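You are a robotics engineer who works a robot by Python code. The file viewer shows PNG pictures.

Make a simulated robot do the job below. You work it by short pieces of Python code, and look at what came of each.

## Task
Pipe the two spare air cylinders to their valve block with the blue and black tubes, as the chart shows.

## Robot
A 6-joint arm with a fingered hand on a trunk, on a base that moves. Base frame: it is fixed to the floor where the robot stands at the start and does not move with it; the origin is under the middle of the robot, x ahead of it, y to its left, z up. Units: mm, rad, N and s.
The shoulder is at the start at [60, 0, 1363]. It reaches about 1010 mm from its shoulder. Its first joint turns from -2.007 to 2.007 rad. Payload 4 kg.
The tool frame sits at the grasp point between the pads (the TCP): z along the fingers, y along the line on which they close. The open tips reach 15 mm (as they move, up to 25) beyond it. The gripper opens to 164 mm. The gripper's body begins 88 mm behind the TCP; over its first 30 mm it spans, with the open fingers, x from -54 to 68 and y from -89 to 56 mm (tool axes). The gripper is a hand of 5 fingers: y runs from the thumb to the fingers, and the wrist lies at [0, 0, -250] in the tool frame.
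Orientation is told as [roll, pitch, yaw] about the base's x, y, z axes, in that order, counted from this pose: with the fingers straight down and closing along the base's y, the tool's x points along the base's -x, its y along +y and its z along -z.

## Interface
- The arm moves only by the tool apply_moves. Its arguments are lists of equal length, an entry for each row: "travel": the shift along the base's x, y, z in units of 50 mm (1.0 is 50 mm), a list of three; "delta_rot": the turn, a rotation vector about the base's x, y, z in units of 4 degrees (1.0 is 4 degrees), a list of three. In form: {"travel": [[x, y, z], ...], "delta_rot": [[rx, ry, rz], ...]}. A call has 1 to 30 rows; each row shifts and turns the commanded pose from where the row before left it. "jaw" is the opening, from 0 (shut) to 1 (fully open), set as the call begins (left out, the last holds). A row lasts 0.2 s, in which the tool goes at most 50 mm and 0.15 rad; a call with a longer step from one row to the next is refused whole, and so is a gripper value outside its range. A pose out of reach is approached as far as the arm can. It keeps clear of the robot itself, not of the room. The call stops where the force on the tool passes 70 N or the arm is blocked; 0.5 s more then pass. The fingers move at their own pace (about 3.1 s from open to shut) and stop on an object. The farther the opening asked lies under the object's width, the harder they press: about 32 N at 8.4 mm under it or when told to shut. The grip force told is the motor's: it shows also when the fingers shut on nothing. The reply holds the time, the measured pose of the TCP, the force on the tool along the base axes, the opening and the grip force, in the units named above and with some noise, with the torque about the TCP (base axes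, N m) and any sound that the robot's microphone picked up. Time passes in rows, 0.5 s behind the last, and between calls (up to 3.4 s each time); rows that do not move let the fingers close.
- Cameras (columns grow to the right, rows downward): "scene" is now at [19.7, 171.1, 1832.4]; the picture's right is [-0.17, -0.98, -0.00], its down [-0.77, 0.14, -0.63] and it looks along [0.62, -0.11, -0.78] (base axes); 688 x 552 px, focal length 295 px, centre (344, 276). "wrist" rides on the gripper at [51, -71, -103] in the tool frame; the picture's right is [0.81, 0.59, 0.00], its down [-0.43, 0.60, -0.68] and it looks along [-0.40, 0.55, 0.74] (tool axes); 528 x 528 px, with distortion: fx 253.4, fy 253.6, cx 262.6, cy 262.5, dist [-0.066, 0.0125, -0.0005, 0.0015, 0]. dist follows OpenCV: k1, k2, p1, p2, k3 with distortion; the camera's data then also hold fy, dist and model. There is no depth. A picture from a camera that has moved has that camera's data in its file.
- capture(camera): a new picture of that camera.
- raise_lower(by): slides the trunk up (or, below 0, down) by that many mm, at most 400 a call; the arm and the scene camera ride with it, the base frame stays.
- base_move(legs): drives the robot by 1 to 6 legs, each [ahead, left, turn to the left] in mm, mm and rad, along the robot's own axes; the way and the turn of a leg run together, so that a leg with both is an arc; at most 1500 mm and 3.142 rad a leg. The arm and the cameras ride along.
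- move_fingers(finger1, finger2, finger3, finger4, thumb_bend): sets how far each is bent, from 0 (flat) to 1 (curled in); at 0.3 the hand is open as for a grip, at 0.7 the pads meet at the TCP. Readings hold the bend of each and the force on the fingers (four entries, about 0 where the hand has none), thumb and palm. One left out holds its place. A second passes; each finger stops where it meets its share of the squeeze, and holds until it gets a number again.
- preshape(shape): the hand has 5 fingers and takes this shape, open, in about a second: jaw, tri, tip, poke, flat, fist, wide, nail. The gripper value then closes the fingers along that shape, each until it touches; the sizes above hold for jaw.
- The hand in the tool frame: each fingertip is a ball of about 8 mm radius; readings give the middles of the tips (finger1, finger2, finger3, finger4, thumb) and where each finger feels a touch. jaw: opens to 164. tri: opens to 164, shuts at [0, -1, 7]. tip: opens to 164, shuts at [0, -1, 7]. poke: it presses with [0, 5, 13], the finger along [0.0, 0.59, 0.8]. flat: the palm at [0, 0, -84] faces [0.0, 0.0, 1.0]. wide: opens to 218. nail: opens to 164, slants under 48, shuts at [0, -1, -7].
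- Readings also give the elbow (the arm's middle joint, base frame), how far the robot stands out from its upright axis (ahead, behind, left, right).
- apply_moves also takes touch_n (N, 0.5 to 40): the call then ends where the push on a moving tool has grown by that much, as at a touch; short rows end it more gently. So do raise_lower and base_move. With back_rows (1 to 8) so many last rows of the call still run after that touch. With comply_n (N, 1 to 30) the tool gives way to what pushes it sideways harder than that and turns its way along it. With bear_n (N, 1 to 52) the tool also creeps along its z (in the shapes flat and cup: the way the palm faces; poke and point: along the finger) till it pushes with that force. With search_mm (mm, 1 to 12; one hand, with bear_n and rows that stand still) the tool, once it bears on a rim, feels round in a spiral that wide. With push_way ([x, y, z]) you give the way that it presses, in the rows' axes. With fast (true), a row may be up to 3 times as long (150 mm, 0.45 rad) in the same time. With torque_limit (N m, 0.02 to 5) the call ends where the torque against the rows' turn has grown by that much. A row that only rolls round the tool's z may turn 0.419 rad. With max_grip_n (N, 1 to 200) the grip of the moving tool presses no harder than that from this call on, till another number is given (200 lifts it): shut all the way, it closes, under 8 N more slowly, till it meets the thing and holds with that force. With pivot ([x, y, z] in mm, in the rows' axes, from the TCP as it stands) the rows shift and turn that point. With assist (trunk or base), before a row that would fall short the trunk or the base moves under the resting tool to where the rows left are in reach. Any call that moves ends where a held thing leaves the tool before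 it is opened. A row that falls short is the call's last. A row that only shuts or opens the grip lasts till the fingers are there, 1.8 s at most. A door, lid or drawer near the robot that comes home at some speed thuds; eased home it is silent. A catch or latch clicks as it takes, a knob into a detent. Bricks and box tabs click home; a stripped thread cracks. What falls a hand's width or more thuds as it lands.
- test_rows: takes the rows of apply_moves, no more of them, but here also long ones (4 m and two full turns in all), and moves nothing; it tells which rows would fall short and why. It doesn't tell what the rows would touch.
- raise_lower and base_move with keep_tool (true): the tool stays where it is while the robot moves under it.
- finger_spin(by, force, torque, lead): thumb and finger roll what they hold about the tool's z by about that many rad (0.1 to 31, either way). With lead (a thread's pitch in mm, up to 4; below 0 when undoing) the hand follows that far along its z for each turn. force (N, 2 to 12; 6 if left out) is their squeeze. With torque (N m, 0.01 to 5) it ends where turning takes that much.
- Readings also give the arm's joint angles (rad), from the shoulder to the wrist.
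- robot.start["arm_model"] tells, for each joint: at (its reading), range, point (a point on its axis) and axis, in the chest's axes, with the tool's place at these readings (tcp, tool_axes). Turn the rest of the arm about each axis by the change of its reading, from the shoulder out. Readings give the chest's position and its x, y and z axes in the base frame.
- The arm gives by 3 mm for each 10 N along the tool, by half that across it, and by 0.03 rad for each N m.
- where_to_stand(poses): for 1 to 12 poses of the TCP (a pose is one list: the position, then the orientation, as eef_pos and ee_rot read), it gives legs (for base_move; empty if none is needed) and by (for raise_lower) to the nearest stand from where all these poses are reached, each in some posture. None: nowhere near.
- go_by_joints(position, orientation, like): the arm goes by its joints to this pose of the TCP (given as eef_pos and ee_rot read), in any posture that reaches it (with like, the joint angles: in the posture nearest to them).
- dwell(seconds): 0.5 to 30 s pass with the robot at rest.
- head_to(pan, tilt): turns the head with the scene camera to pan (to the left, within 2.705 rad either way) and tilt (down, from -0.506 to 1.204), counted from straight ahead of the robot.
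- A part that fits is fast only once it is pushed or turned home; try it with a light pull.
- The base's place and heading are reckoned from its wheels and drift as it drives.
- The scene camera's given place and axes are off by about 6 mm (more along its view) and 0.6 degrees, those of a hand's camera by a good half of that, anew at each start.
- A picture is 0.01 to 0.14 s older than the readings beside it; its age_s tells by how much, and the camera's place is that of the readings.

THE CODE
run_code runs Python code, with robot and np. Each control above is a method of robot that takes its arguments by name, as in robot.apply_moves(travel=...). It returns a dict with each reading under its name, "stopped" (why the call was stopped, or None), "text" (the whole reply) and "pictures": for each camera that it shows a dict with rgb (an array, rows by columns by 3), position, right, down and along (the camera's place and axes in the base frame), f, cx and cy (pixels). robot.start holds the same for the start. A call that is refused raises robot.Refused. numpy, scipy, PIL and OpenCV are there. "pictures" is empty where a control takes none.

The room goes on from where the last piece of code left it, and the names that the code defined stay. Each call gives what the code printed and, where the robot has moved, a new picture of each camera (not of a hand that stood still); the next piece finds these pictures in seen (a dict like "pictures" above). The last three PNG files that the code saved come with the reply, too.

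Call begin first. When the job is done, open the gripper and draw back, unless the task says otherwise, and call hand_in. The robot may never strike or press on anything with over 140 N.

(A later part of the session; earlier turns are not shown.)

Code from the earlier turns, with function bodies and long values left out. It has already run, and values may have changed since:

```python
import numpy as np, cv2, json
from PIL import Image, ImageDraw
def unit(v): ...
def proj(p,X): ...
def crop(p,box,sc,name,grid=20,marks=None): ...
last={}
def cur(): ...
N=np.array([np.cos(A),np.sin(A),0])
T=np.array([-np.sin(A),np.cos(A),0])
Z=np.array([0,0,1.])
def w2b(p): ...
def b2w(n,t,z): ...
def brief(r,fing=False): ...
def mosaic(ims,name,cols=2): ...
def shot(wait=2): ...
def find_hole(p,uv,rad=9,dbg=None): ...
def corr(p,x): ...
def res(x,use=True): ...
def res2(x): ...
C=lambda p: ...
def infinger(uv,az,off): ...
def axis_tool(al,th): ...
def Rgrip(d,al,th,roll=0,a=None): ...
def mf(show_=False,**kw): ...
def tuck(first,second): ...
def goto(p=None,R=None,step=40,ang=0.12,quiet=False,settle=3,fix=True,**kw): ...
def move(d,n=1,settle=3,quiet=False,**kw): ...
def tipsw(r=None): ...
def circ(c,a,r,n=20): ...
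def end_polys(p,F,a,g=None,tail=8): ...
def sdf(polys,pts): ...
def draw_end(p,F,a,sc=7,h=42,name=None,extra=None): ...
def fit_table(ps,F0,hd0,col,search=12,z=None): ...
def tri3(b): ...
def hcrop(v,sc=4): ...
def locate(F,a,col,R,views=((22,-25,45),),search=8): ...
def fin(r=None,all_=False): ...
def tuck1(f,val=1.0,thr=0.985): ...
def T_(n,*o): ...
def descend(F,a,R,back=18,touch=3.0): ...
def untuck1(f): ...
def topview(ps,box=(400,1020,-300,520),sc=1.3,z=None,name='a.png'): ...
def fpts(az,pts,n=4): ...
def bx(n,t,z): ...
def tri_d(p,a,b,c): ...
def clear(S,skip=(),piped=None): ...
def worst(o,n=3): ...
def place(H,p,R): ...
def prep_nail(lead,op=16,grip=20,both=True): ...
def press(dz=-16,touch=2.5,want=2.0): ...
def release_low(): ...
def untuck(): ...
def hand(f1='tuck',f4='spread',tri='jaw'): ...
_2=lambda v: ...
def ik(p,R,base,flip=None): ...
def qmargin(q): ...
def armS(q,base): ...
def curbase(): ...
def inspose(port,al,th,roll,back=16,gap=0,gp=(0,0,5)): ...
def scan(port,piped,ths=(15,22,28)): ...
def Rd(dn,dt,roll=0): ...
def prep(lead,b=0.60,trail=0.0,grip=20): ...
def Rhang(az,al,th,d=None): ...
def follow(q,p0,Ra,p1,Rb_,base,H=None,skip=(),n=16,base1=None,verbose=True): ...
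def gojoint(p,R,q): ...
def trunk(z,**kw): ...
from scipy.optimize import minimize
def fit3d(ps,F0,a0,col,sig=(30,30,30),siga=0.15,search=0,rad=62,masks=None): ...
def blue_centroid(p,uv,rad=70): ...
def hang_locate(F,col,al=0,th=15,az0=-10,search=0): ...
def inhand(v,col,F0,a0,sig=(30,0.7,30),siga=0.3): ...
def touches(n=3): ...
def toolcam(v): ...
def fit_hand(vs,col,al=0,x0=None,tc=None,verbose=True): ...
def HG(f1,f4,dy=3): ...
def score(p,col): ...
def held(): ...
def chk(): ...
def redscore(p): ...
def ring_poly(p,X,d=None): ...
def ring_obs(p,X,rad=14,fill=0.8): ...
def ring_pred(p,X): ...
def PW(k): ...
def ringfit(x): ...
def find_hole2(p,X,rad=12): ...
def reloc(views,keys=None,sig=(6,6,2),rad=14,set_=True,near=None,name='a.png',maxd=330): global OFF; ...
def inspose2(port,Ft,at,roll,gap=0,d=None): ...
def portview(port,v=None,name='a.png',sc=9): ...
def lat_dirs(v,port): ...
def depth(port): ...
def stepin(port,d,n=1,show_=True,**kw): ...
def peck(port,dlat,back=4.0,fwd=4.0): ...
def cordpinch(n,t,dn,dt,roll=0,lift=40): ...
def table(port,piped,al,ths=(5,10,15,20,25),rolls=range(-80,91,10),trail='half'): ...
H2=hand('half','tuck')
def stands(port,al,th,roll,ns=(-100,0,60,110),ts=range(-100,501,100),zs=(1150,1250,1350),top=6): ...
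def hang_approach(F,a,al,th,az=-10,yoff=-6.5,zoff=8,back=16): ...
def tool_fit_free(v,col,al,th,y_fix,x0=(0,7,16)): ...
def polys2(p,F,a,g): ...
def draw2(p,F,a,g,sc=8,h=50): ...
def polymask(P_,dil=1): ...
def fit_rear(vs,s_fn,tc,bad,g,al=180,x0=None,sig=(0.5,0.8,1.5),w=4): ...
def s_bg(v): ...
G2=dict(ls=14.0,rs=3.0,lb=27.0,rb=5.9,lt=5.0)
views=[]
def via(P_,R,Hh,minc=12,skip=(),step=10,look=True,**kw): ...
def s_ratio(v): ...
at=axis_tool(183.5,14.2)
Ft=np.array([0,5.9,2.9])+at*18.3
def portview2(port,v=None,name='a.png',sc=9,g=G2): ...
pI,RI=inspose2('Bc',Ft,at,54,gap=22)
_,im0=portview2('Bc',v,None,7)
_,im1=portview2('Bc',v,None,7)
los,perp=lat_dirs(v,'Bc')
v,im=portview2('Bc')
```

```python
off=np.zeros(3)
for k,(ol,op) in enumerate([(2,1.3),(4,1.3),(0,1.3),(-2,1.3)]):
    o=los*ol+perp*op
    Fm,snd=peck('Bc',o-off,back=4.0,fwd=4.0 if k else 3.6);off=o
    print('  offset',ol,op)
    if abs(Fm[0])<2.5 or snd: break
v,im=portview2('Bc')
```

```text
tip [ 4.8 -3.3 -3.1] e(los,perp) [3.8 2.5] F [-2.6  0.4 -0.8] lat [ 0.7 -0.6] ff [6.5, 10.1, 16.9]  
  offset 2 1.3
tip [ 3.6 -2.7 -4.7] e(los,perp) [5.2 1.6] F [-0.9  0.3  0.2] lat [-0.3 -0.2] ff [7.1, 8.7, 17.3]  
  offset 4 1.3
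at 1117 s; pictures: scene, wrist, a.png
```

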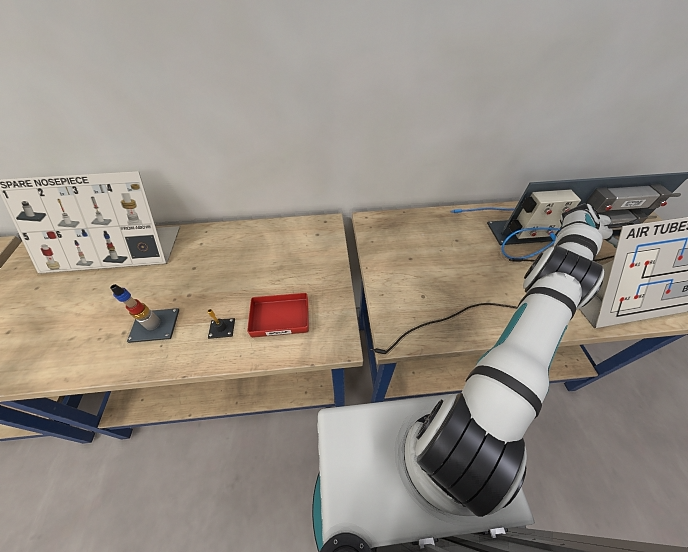

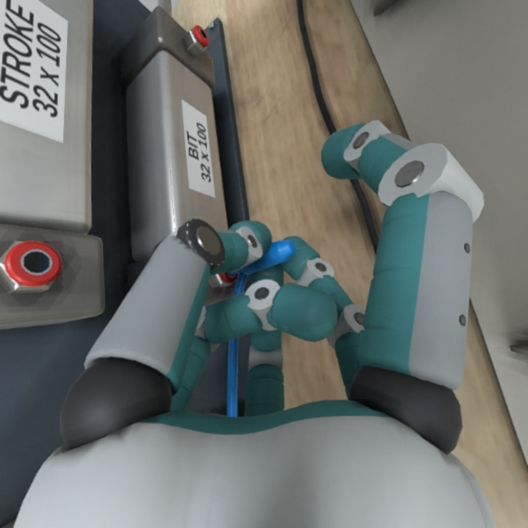

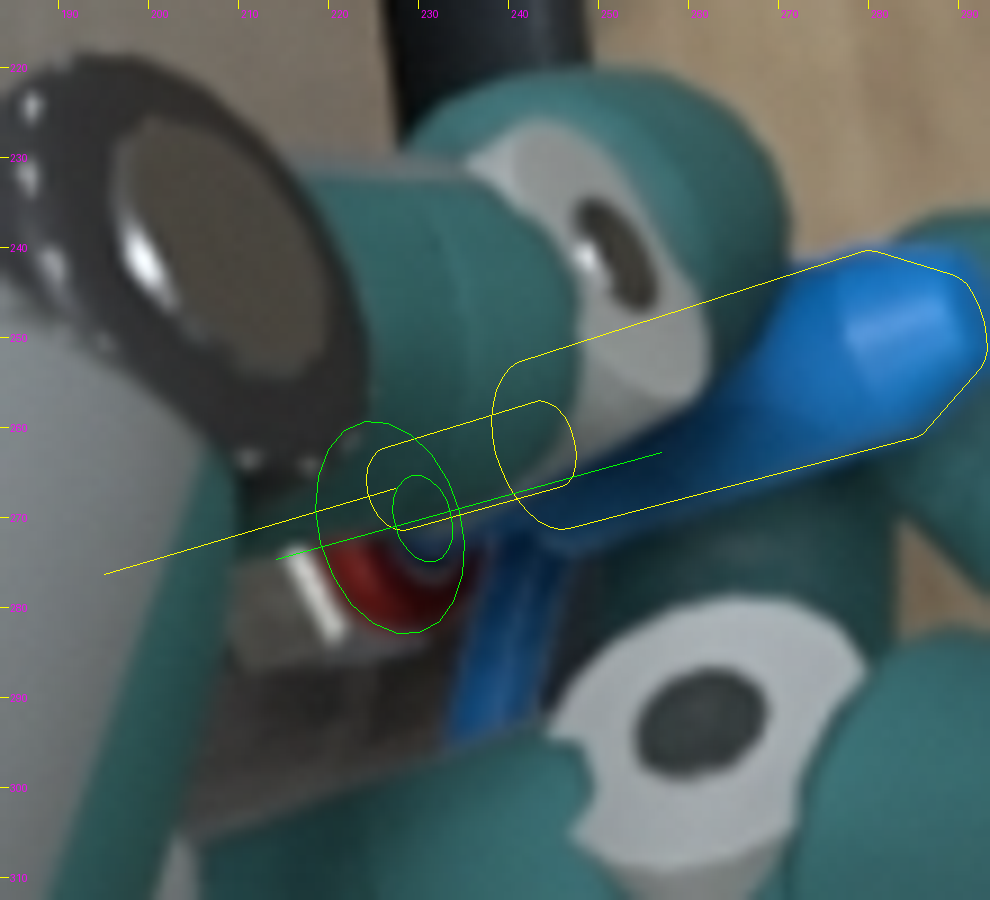

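```python
def pushin(port,nmax=8,fmax=12,step=1.4):
    global Fm
    for i in range(nmax):
        lat=b2w(0,Fm[1],Fm[2]);d=np.clip(lat*0.3,-0.6,0.6)
        Fm,snd,r=stepin(port,N*step+d)
        if abs(Fm[0])>fmax or snd or not held() or r['stopped']: break
    return snd
pushin('Bc',7,11)
v,im=portview2('Bc')
```

```text
tip [ 6.1 -2.5 -4.2] F [-2.4  0.1 -0.4] lat(los,perp) [ 0.4 -0.2] ff [6.9, 9.0, 17.1]  
tip [ 6.4 -2.1 -4.2] F [-3.5 -0.3 -0.4] lat(los,perp) [0.5 0.2] ff [6.8, 9.1, 17.3]  
tip [ 7.3 -4.2 -4.2] F [-4.8  0.1 -0.2] lat(los,perp) [ 0.2 -0.2] ff [6.9, 9.1, 17.6]  
tip [ 7.9 -2.9 -3.6] F [-6.9 -0.3 -0. ] lat(los,perp) [0.1 0.3] ff [6.9, 9.1, 17.8]  
tip [ 8.4 -3.3 -3.5] F [-7.8 -0.1 -0.1] lat(los,perp) [0.1 0. ] ff [6.9, 9.0, 17.7]  
tip [ 9.  -3.9 -5.2] F [-9.7  0.   0.4] lat(los,perp) [-0.3  0.1] ff [6.6, 8.9, 17.7]  
tip [ 9.5 -4.2 -5.3] F [-11.9  -0.1   0.5] lat(los,perp) [-0.5  0.2] ff [6.5, 8.8, 17.9]
at 1125 s; pictures: scene, wrist, a.png
```

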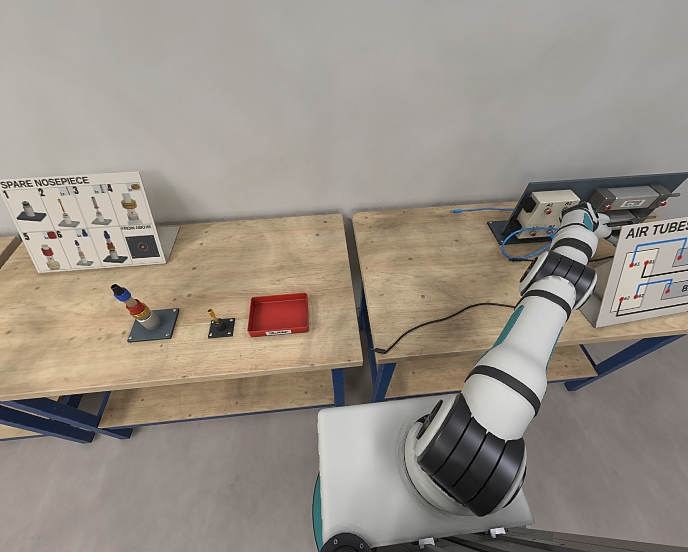

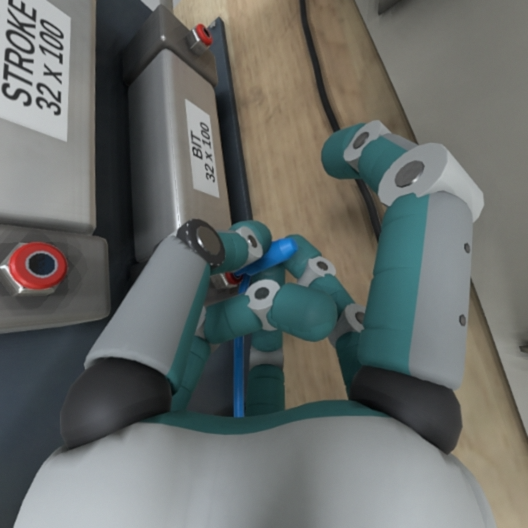

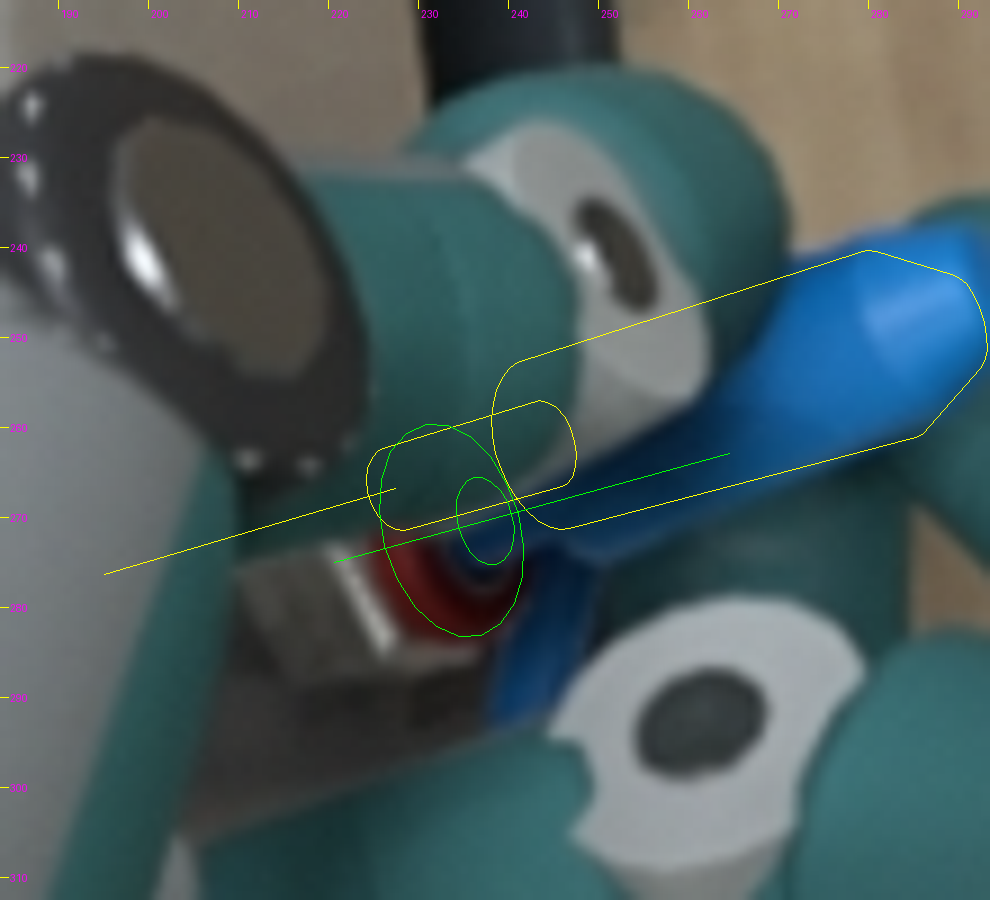

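```python
Fm,snd,r=stepin('Bc',-N*2.5-perp*1.0)
Fm,snd,r=stepin('Bc',-perp*1.0)
Fm,snd,r=stepin('Bc',-perp*1.0)
v,im=portview2('Bc');fin()
```

```text
tip [10.  -3.2 -4.9] F [-5.6 -1.8  0.4] lat(los,perp) [0.  1.8] ff [6.2, 9.1, 18.4]  
tip [10.2 -3.  -5. ] F [-5.5 -2.   0.4] lat(los,perp) [0.1 2. ] ff [6.1, 8.9, 18.5]  
tip [ 9.5 -0.7 -4.8] F [-5.1 -2.8  0.9] lat(los,perp) [-0.2  2.9] ff [6.1, 8.6, 18.8]  
t 1129.1 bend [0.45, 0.64, 0.65, 1.0, 0.69] ff [0.1, 6.1, 8.6, 0.0, 18.8, 0.0] tips [[7.7, 14.4, 8.9], [-6.7, 15.3, 8.9], [-0.7, -6.1, 4.2]] ['touch: [-, [8.8, 11.4, 4.7], [-7.4, 9.3, 8.0], -, [-0.8, -1.5, 3.6]]'] F [-4.8 -2.5  0.7]
at 1129 s; pictures: scene, wrist, a.png
```

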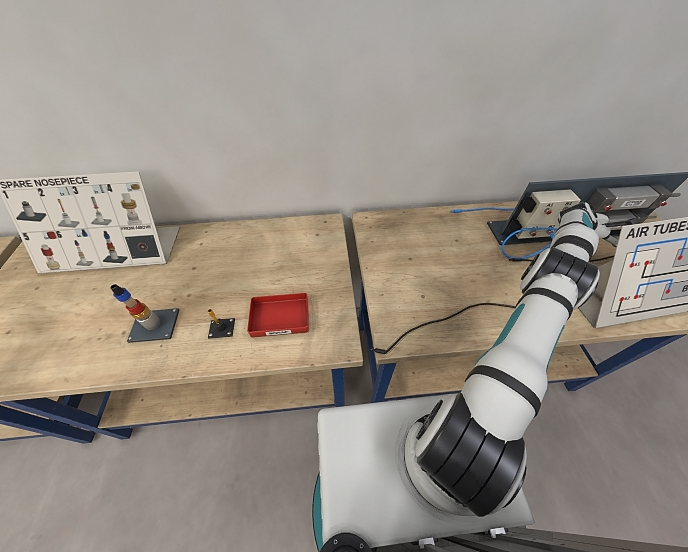

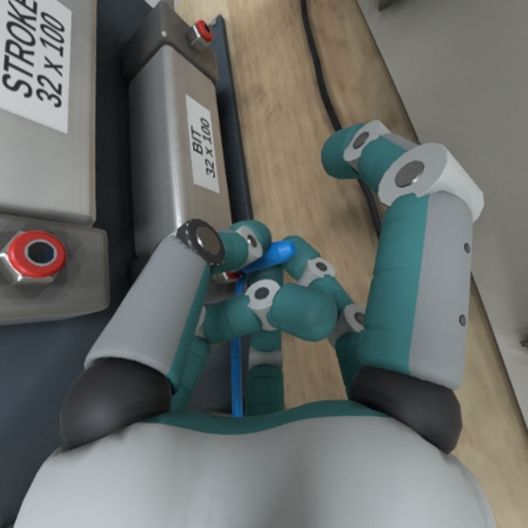

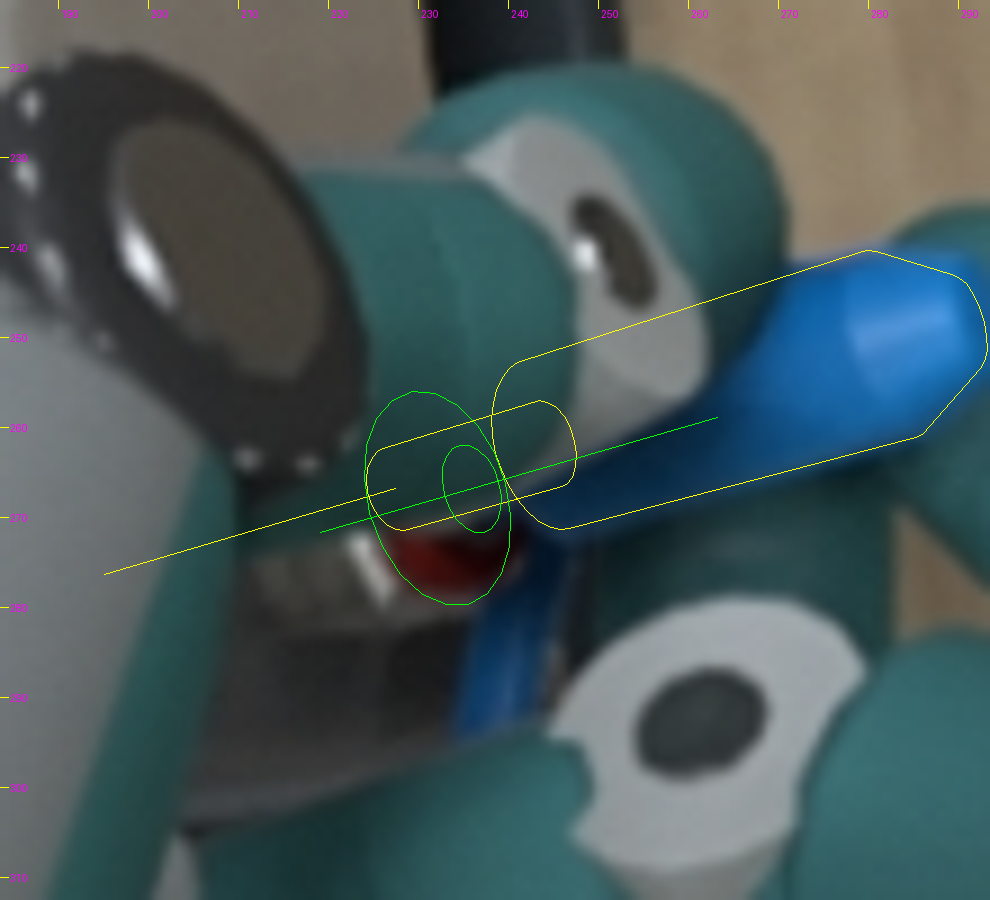

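```python
for i in range(5):
    Fm,snd,r=stepin('Bc',N*1.4+(perp*0.4 if i==0 else 0))
    if abs(Fm[0])>14 or snd or not held(): break
v,im=portview2('Bc');fin()
```

```text
tip [ 9.8 -1.  -4.7] F [-6.  -2.4  0.2] lat(los,perp) [0.3 2.3] ff [5.9, 8.9, 18.4]  
tip [11.5 -2.2 -4.2] F [-8.8 -1.8  1.5] lat(los,perp) [-1.   2.1] ff [5.9, 8.5, 18.9]  
tip [11.6 -2.1 -4.5] F [-11.2  -0.7   1. ] lat(los,perp) [-0.8  0.9] ff [6.0, 8.9, 18.6]  
tip [11.9 -1.9 -4.4] F [-12.1  -1.4   1.3] lat(los,perp) [-1.   1.7] ff [6.0, 9.1, 19.0]  
tip [13.3 -2.4 -4.9] F [-14.2  -0.9   1.5] lat(los,perp) [-1.2  1.2] ff [5.8, 9.0, 18.8]  
t 1135.1 bend [0.45, 0.64, 0.65, 1.0, 0.69] ff [0.0, 5.8, 9.1, 0.0, 18.7, 0.0] tips [[10.4, 13.1, 10.1], [-6.7, 14.8, 9.1], [-0.7, -6.1, 4.2]] ['touch: [-, [9.9, 9.6, 5.0], [-6.7, 10.4, 7.3], -, [0.0, -1.6, 4.1]]'] F [-14.4  -1.1   1.9]
at 1135 s; pictures: scene, wrist, a.png
```

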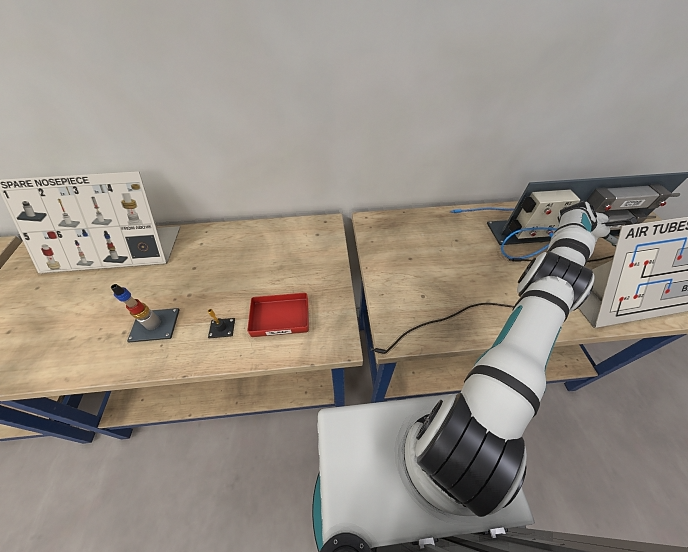

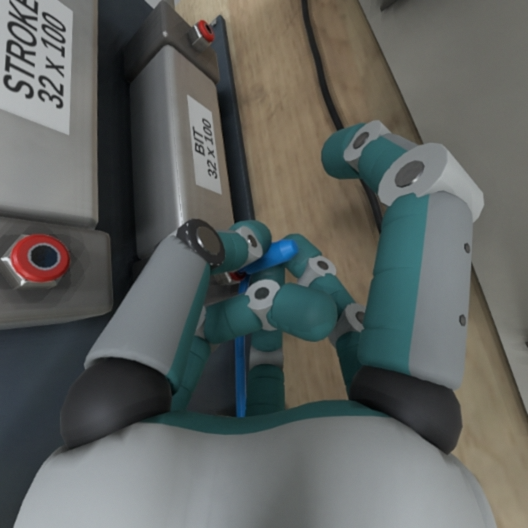

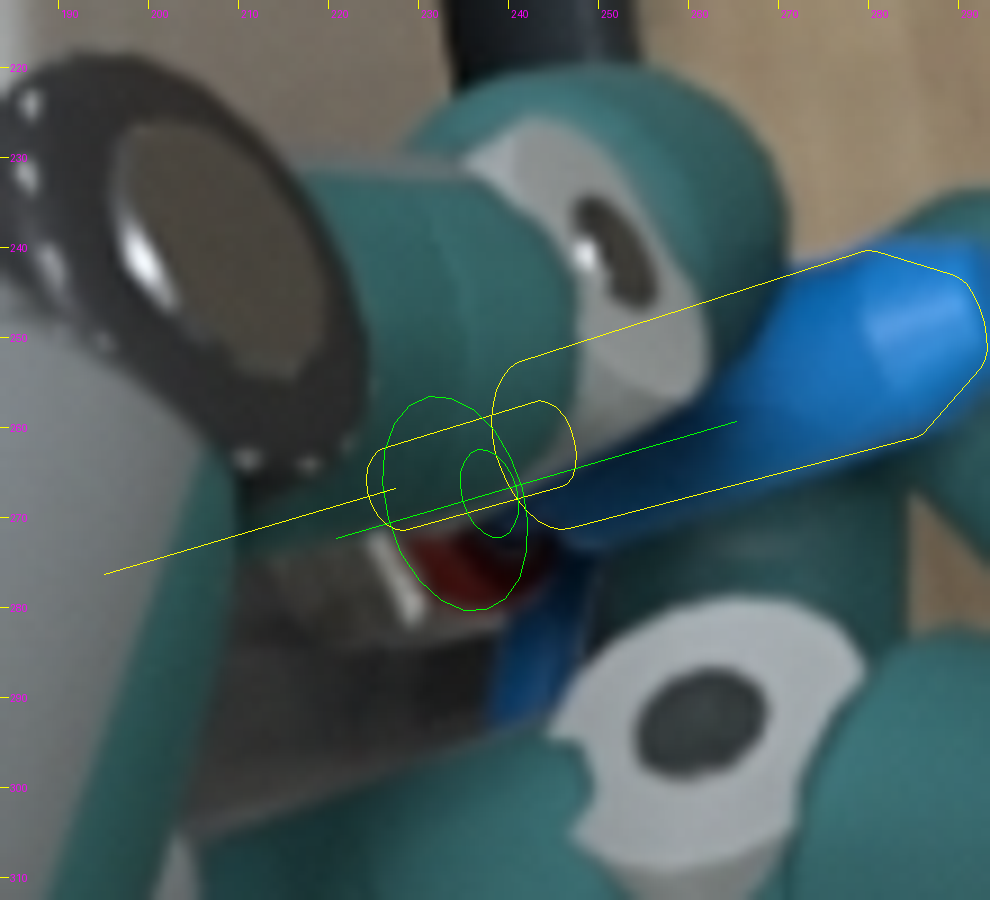

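```python
for i in range(4):
    Fm,snd,r=stepin('Bc',N*1.2-los*0.25)
    if abs(Fm[0])>18.5 or snd or not held(): break
v,im=portview2('Bc');fin()
```

```text
tip [12.4 -1.9 -4. ] F [-15.3  -1.7   0.4] lat(los,perp) [-0.   1.7] ff [5.8, 9.1, 18.3]  
tip [12.9 -1.9 -4.3] F [-15.3  -1.8   1.3] lat(los,perp) [-0.8  2.1] ff [5.3, 8.9, 18.5]  
tip [14.8 -3.1 -5.7] F [-15.1  -2.1   0.4] lat(los,perp) [0.1 2.1] ff [4.6, 8.8, 17.3]  
tip [ 19.5   1.  -10.1] F [-10.7  -0.1  -4.8] lat(los,perp) [ 4.7 -0.9] ff [2.5, 4.2, 1.8]  
t 1140.3 bend [0.45, 0.68, 0.7, 1.0, 0.69] ff [0.0, 2.6, 4.4, 0.0, 7.1, 0.1] tips [[14.0, 4.5, 7.2], [-1.5, 8.7, 5.8], [-0.1, -9.5, 6.1]] ['touch: [-, [14.1, 2.2, 0.4], [-3.1, 4.3, 3.3], -, [-1.4, -5.7, 1.9]]'] F [-5.9 -0.3 -8.6]
at 1140 s; pictures: scene, wrist, a.png
```

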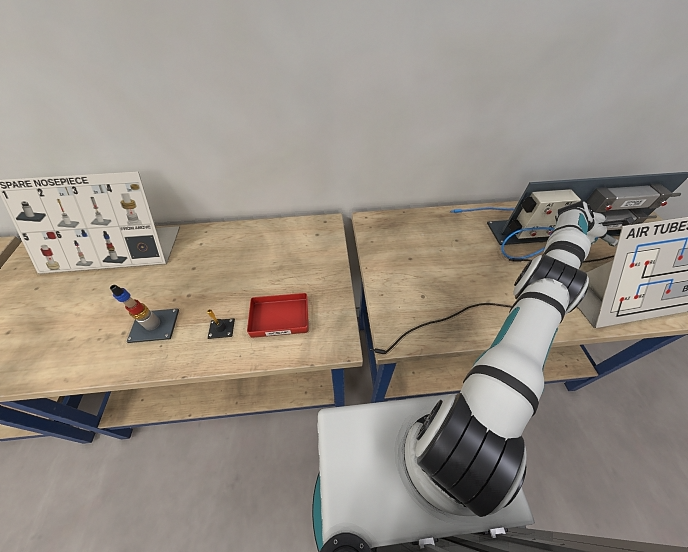

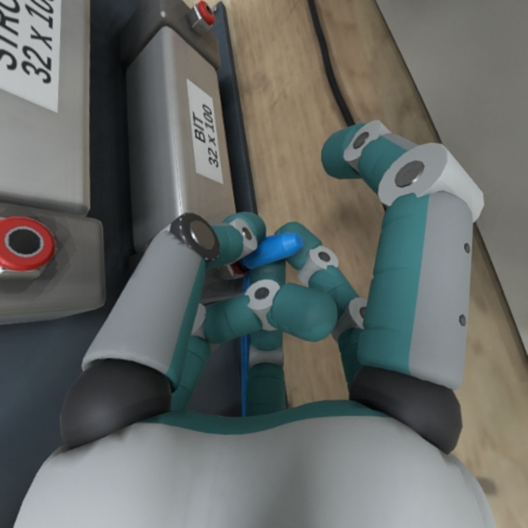

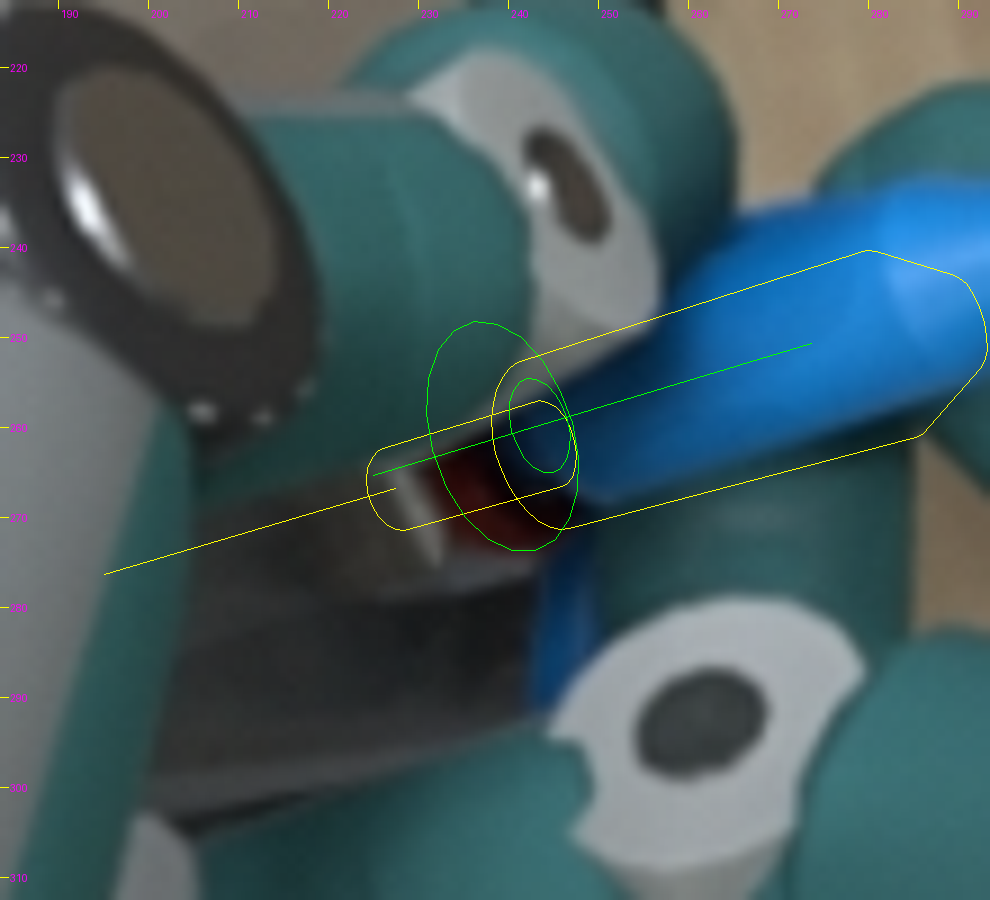

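```python
mf(finger2=0.6,finger3=0.6,thumb_bend=0.6);fin();print([l for l in last['text'].split('\n') if l.startswith('heard')])
mf(finger2=0.6,finger3=0.6,thumb_bend=0.58);fin()
v,im=portview2('Bc');print(depth('Bc'))
```

```text
t 1141.6 bend [0.45, 0.6, 0.66, 1.0, 0.59] ff [0.0, 0.0, 2.8, 0.0, 0.0, 0.1] tips [[23.1, 15.6, 8.6], [-8.0, 17.6, 3.6], [-0.9, -29.0, 5.8]] ['touch: [-, -, [-13.0, 13.9, 4.4], -, -]'] F [-3.9 -1.2 -4.2] 
[]
t 1143.1 bend [0.45, 0.6, 0.65, 1.0, 0.57] ff [0.0, 0.0, 0.3, 0.1, 0.0, 0.1] tips [[17.1, 22.8, 7.1], [-9.9, 20.8, 2.5], [-0.2, -34.4, 6.0]] ['touch: [-, -, [-11.1, 14.1, 5.3], -, -]'] F [-4.5  0.2 -1.1] 
[19.66  0.45 -2.55]
at 1144 s; pictures: scene, wrist, a.png
```

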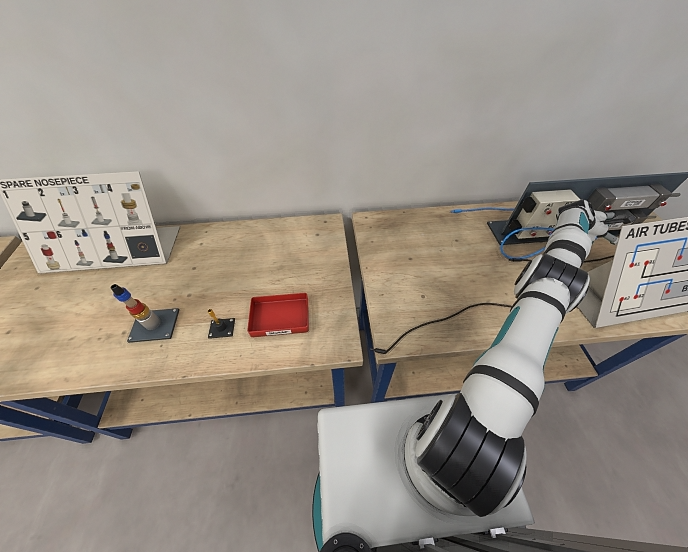

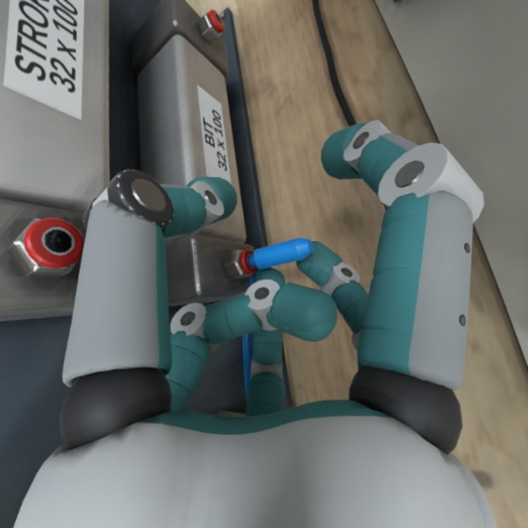

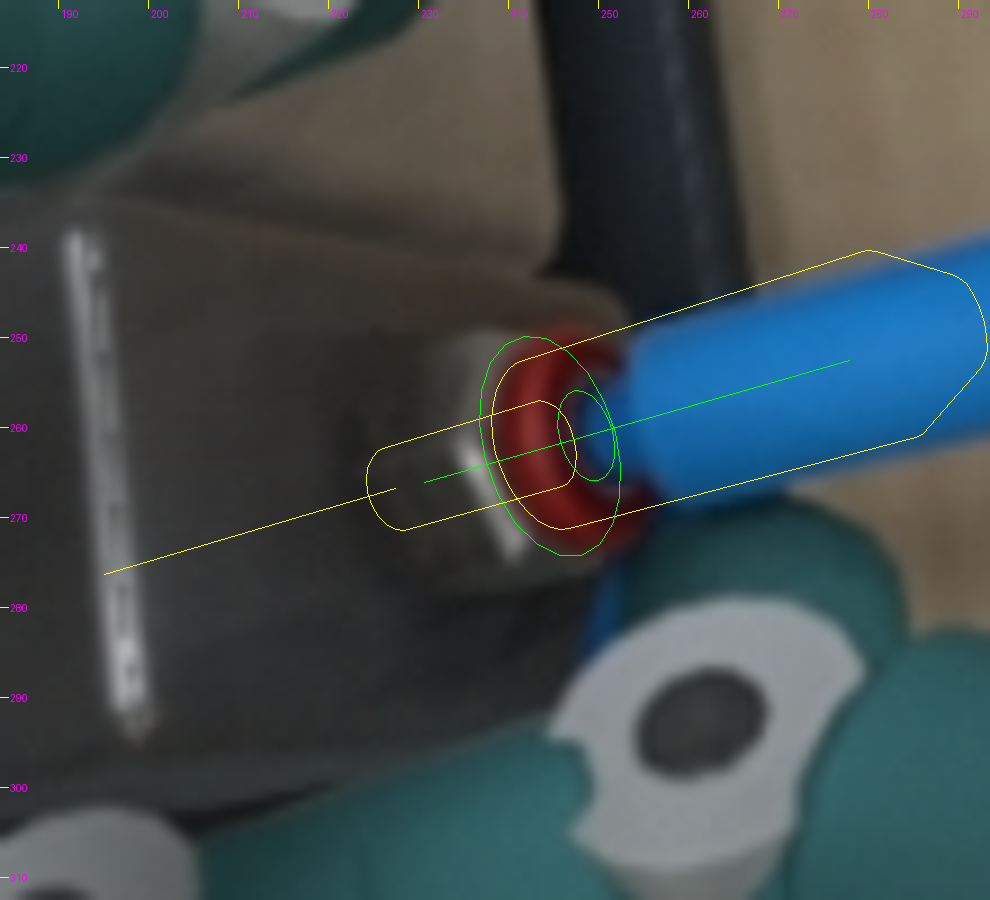

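```python
p,R=cur()
move(-N*12,3,quiet=True);mf(finger2=0.6,finger3=0.6,thumb_bend=0.58);fin()
va=C(shot(1))
Ho=hand('half','tuck','jawo')
p,R=cur();print(worst(clear(place(Ho,p-R[:,2]*25,R),skip=('Bc',)),4))
move(-R[:,2]*25,4,touch_n=4);vb=C(shot(2))
mosaic([crop(x,(140,150,400,420),3,None) for x in (va,vb)],'a.png',2)
```

```text
t 1146.2 bend [0.45, 0.6, 0.61, 1.0, 0.57] ff [0.0, 0.1, 0.0, 0.1, 0.0, 0.1] tips [[17.1, 22.8, 7.1], [-15.1, 23.3, 6.1], [-0.2, -34.4, 6.0]] [] F [-1.   0.3  0.3] 
[('B1', 14.1), ('block', 17.0), ('cylB', 19.8), ('Sc', 24.3)]
pos(b) [ 713.9 -313.7  945.7] F(b) [-0.2 -0.2  0. ] T [-0.05  0.05  0.02] stop None q [ 0.79  1.22  0.    0.8   2.05 -0.43  1.45]
at 1149 s; pictures: scene, wrist, a.png
```

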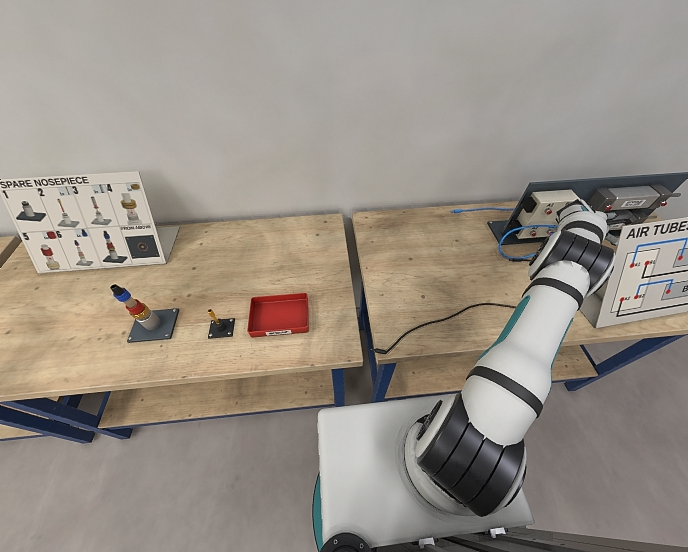

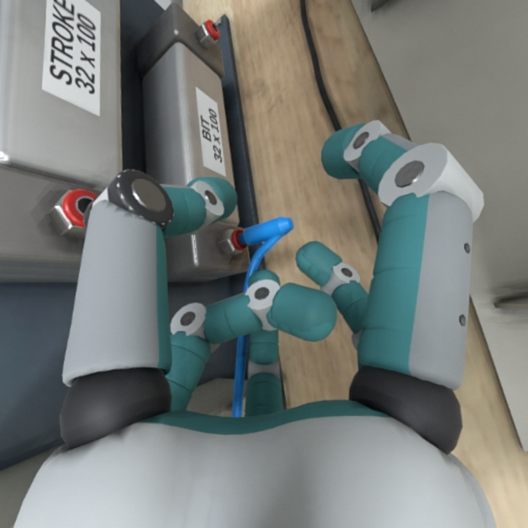

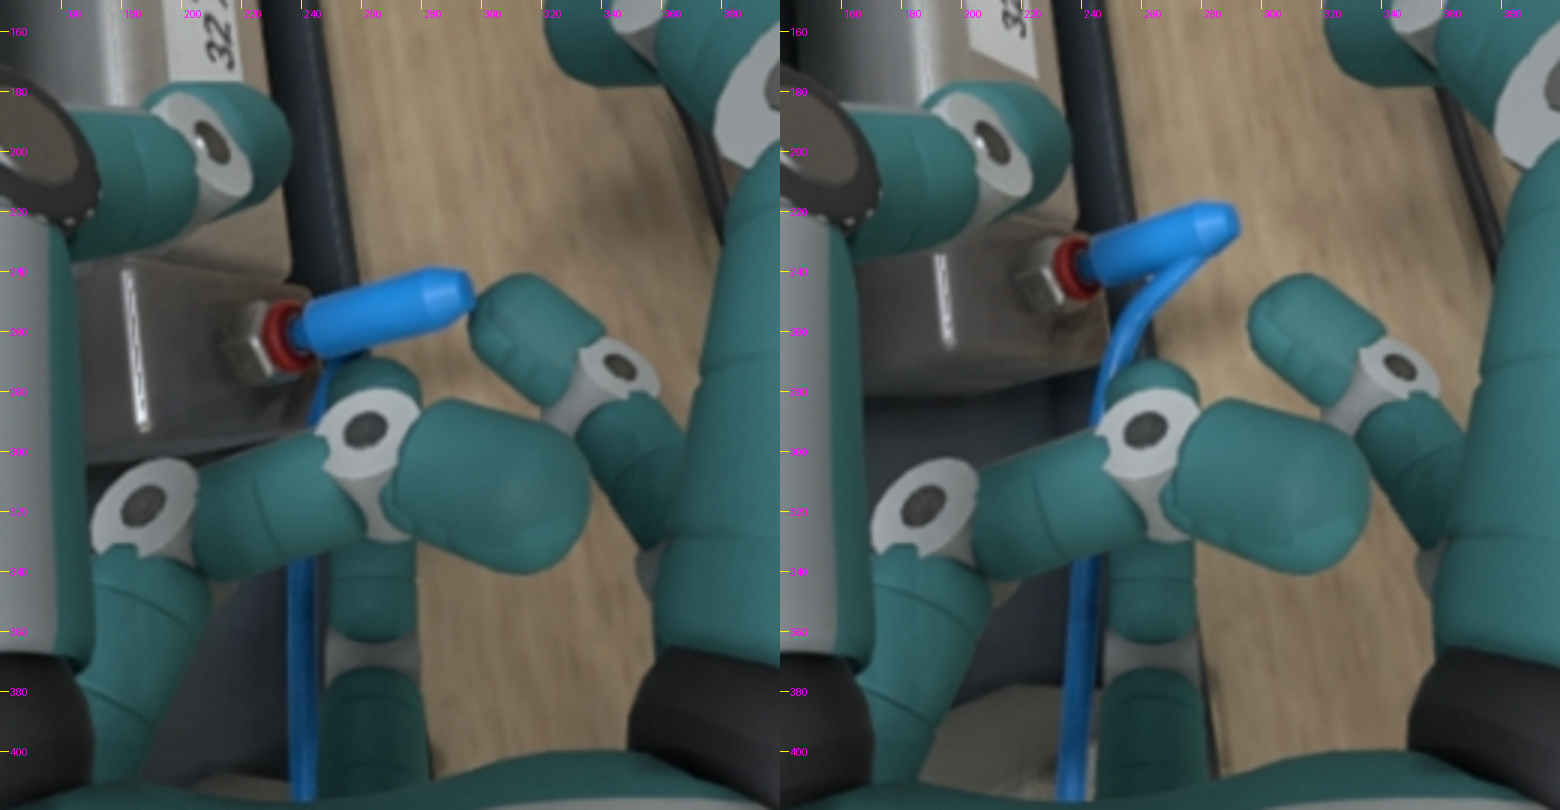

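```python
def fit_port_sleeve(vs,port,s_fn,g=G2,gap0=5):
    X=PW(port);data=[]
    def un(x):
        a=unit(N+T*x[3]+Z*x[4]);return X+b2w(0,x[1],x[2])-a*x[0],a
    x=np.array([gap0,0,0,0,0.])
    for p in vs:
        F,a=un(x);yy,xx=np.mgrid[0:528,0:528];pts=np.c_[xx.ravel(),yy.ravel()].astype(float)
        uv=proj(p,F-a*16);m=np.hypot(pts[:,0]-uv[0],pts[:,1]-uv[1])<45
        data.append((p,pts[m],s_fn(p).ravel()[m]))
    def cost(x):
        F,a=un(x);c=0
        for p,pts,s in data:
            m=1/(1+np.exp(np.clip(sdf(polys2(p,F,a,g)[1:2],pts)/0.4,-30,30)));c+=(m*(1-2*s)).sum()
        return c+2*((x[1]/1.0)**2+(x[2]/1.0)**2+(x[3]/0.05)**2+(x[4]/0.05)**2)
    for it in range(2): x=minimize(cost,x,method='Nelder-Mead',options=dict(initial_simplex=np.vstack([x,x+np.diag([2,1,1,.05,.05])]),xatol=0.02,fatol=0.05)).x
    print('gap,dt,dz,tilt',x.round(2));return un(x)
Fs,as_=fit_port_sleeve([v,va],'Bc',s_ratio)
mosaic([draw2(x,Fs,as_,G2,5,50) for x in (v,va,vb)],'a.png',3)
mf(thumb_bend=0.68);mf(thumb_bend=0.68);fin(all_=True)
vc=C(shot(1));tp=np.array(last['fingertips'][4]);ct=toolcam(vc)
im=crop(vc,(190,185,320,295),7,None,10);d=ImageDraw.Draw(im)
for c_,col in ((tp,(255,255,0)),(tp+[0,1.2,-2.1],(0,255,0))):
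    q=[((u+0.5-190)*7,(w+0.5-185)*7) for u,w in proj(ct,circ(c_,unit(c_-ct['position']),8.5,32))];d.line(q+[q[0]],fill=col)
im.save('b.png')
```

```text
gap,dt,dz,tilt [ 5.34  0.99  1.53 -0.    0.06]
t 1150.6 bend [0.45, 0.6, 0.6, 1.0, 0.68] ff [0.1, 0.1, 0.0, 0.1, 0.1, 0.1] tips [[57.6, -18.7, 7.4], [17.1, 22.8, 7.1], [-16.5, 22.9, 6.4], [19.3, 6.4, -47.2], [0.0, -12.2, 7.8]] [] F [-0.5  0.  -0.2]
at 1151 s; pictures: scene, wrist, a.png, b.png
```

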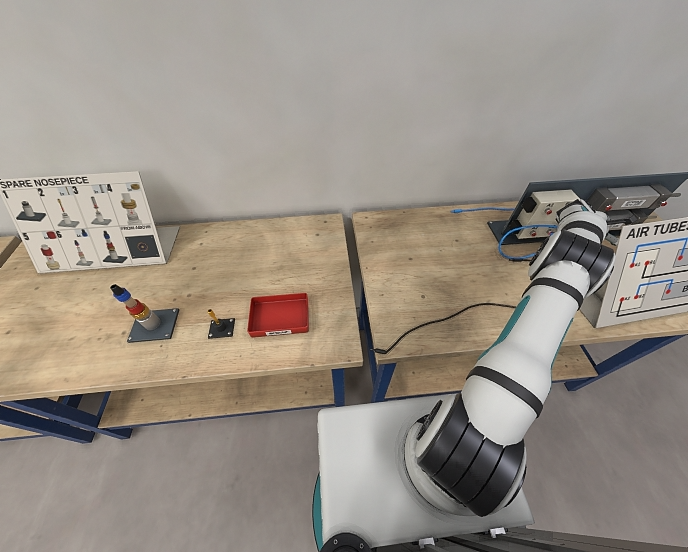

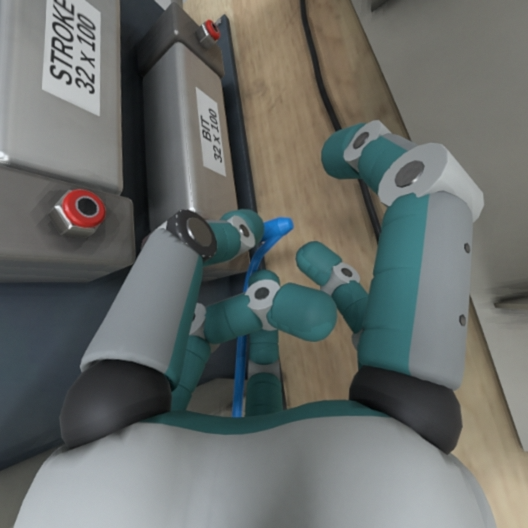

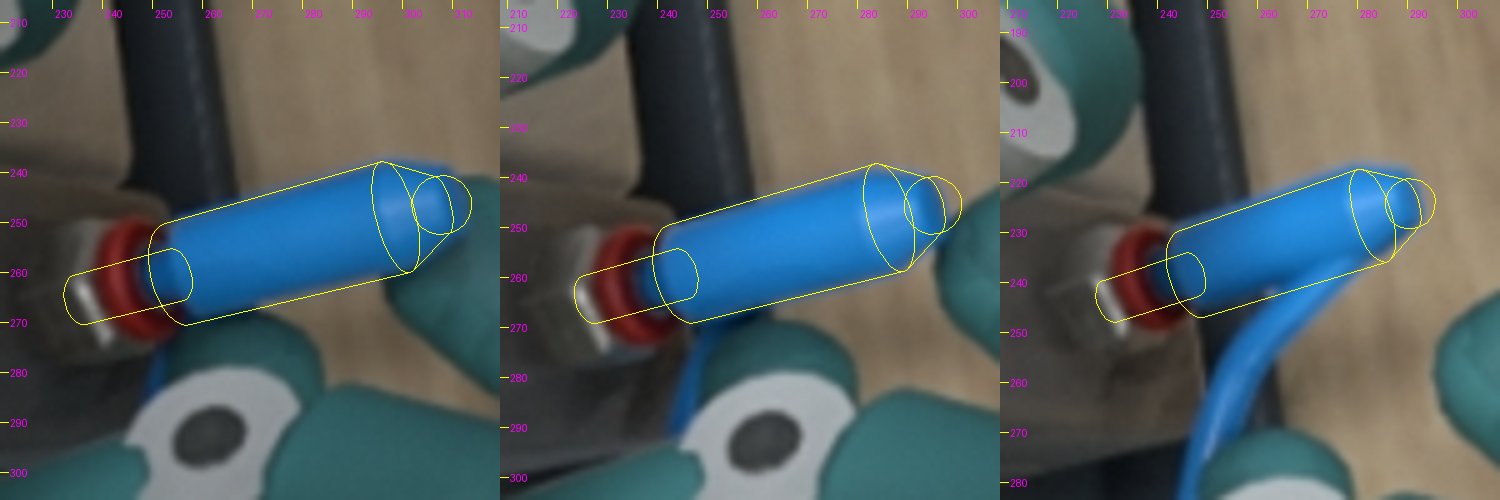

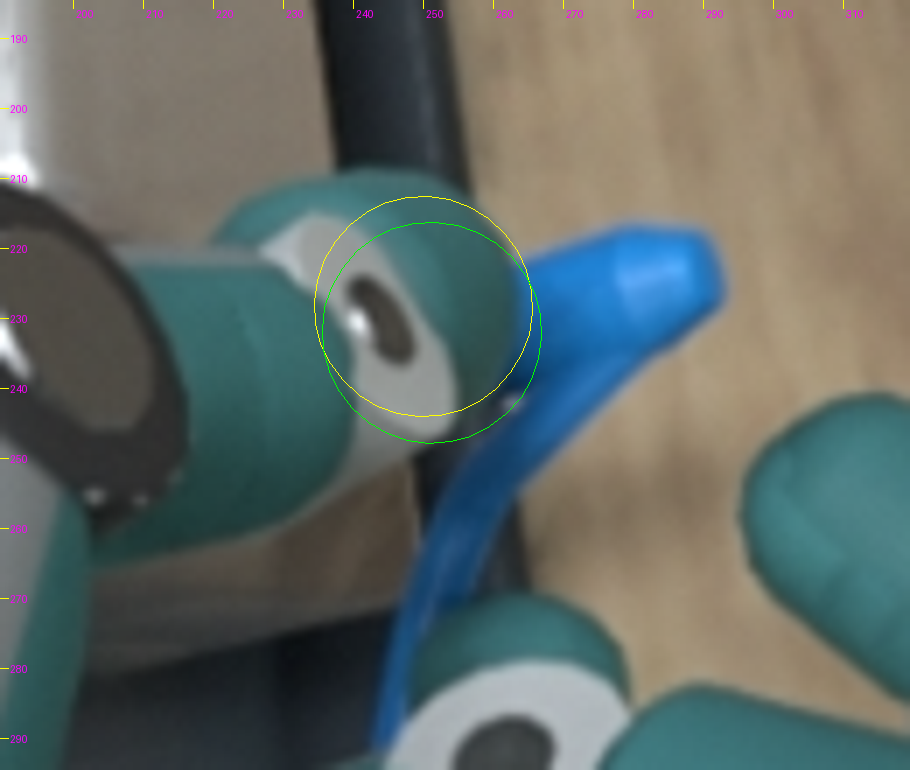

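```python
p,R=cur();tp=np.array([0,-12.3,7.5])
rear=Fs-as_*33
def thumbpose(g): return rear-N*(8.5+g)+los*4-R@tp
for g in (5,0,-6):
    q_=min(ik(thumbpose(g),R,curbase()),key=lambda x:abs(x-np.array(last['joint angles'])).max())
    print(g,w2b(thumbpose(g)),worst(clear(np.vstack([place(Ho,thumbpose(g),R),armS(q_,curbase())]),skip=('Bc',)),4))
print(w2b(p))
```

```text
5 [ 687.94 -319.6   918.06] [('B2', 20.9), ('chart2', 31.1), ('gusL', 31.3), ('table', 37.2)]
0 [ 692.94 -319.6   918.06] [('B2', 18.0), ('chart2', 33.3), ('gusL', 36.1), ('table', 37.2)]
-6 [ 698.94 -319.6   918.06] [('B2', 15.2), ('B1', 33.9), ('block', 34.4), ('chart2', 36.2)]
[ 713.87 -313.8   945.8 ]
at 1151 s; pictures: none, as the robot has not moved
```

```python
pt=thumbpose(6)
goto(p+N*((pt-p)@N),R,step=8,quiet=True,touch_n=4)
goto(pt,R,step=6,touch_n=3);fin()
vc=C(shot(2))
def axisview(v,port,name='a.png',box=(130,170,330,330),sc=5.5,F=None,a=None):
    im=crop(v,box,sc,None,10);d=ImageDraw.Draw(im);m=lambda q:[((u+0.5-box[0])*sc,(w+0.5-box[1])*sc) for u,w in q]
    X=PW(port);d.line(m(proj(v,[X-N*60,X+N*14])),fill=(0,255,0))
    q=m(proj(v,circ(X+N*2.8,N,7.4)));d.line(q+[q[0]],fill=(0,255,0))
    if F is not None:
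        q=m(polys2(v,F,a,G2)[1]);d.line(q+[q[0]],fill=(255,255,0))
    ct=toolcam(v);c_=np.array(last['fingertips'][4]);q=m(proj(ct,circ(c_,unit(c_-ct['position']),8.5,32)));d.line(q+[q[0]],fill=(255,0,255))
    if name: im.save(name)
    return im
axisview(vc,'Bc',F=Fs,a=as_)
```

```text
pos(b) [ 686.9 -318.9  918.8] F(b) [0.3 0.1 0.1] T [ 0.    0.01 -0.01] stop None q [ 0.82  1.2   0.    0.91  1.87 -0.37  1.63]
t 1156.6 bend [0.45, 0.6, 0.6, 1.0, 0.68] ff [0.1, 0.0, 0.0, 0.0, 0.0, 0.0] tips [[17.1, 22.8, 7.1], [-16.5, 22.9, 6.4], [0.0, -12.2, 7.8]] [] F [0.3 0.1 0.1]
at 1157 s; pictures: scene, wrist, a.png
```

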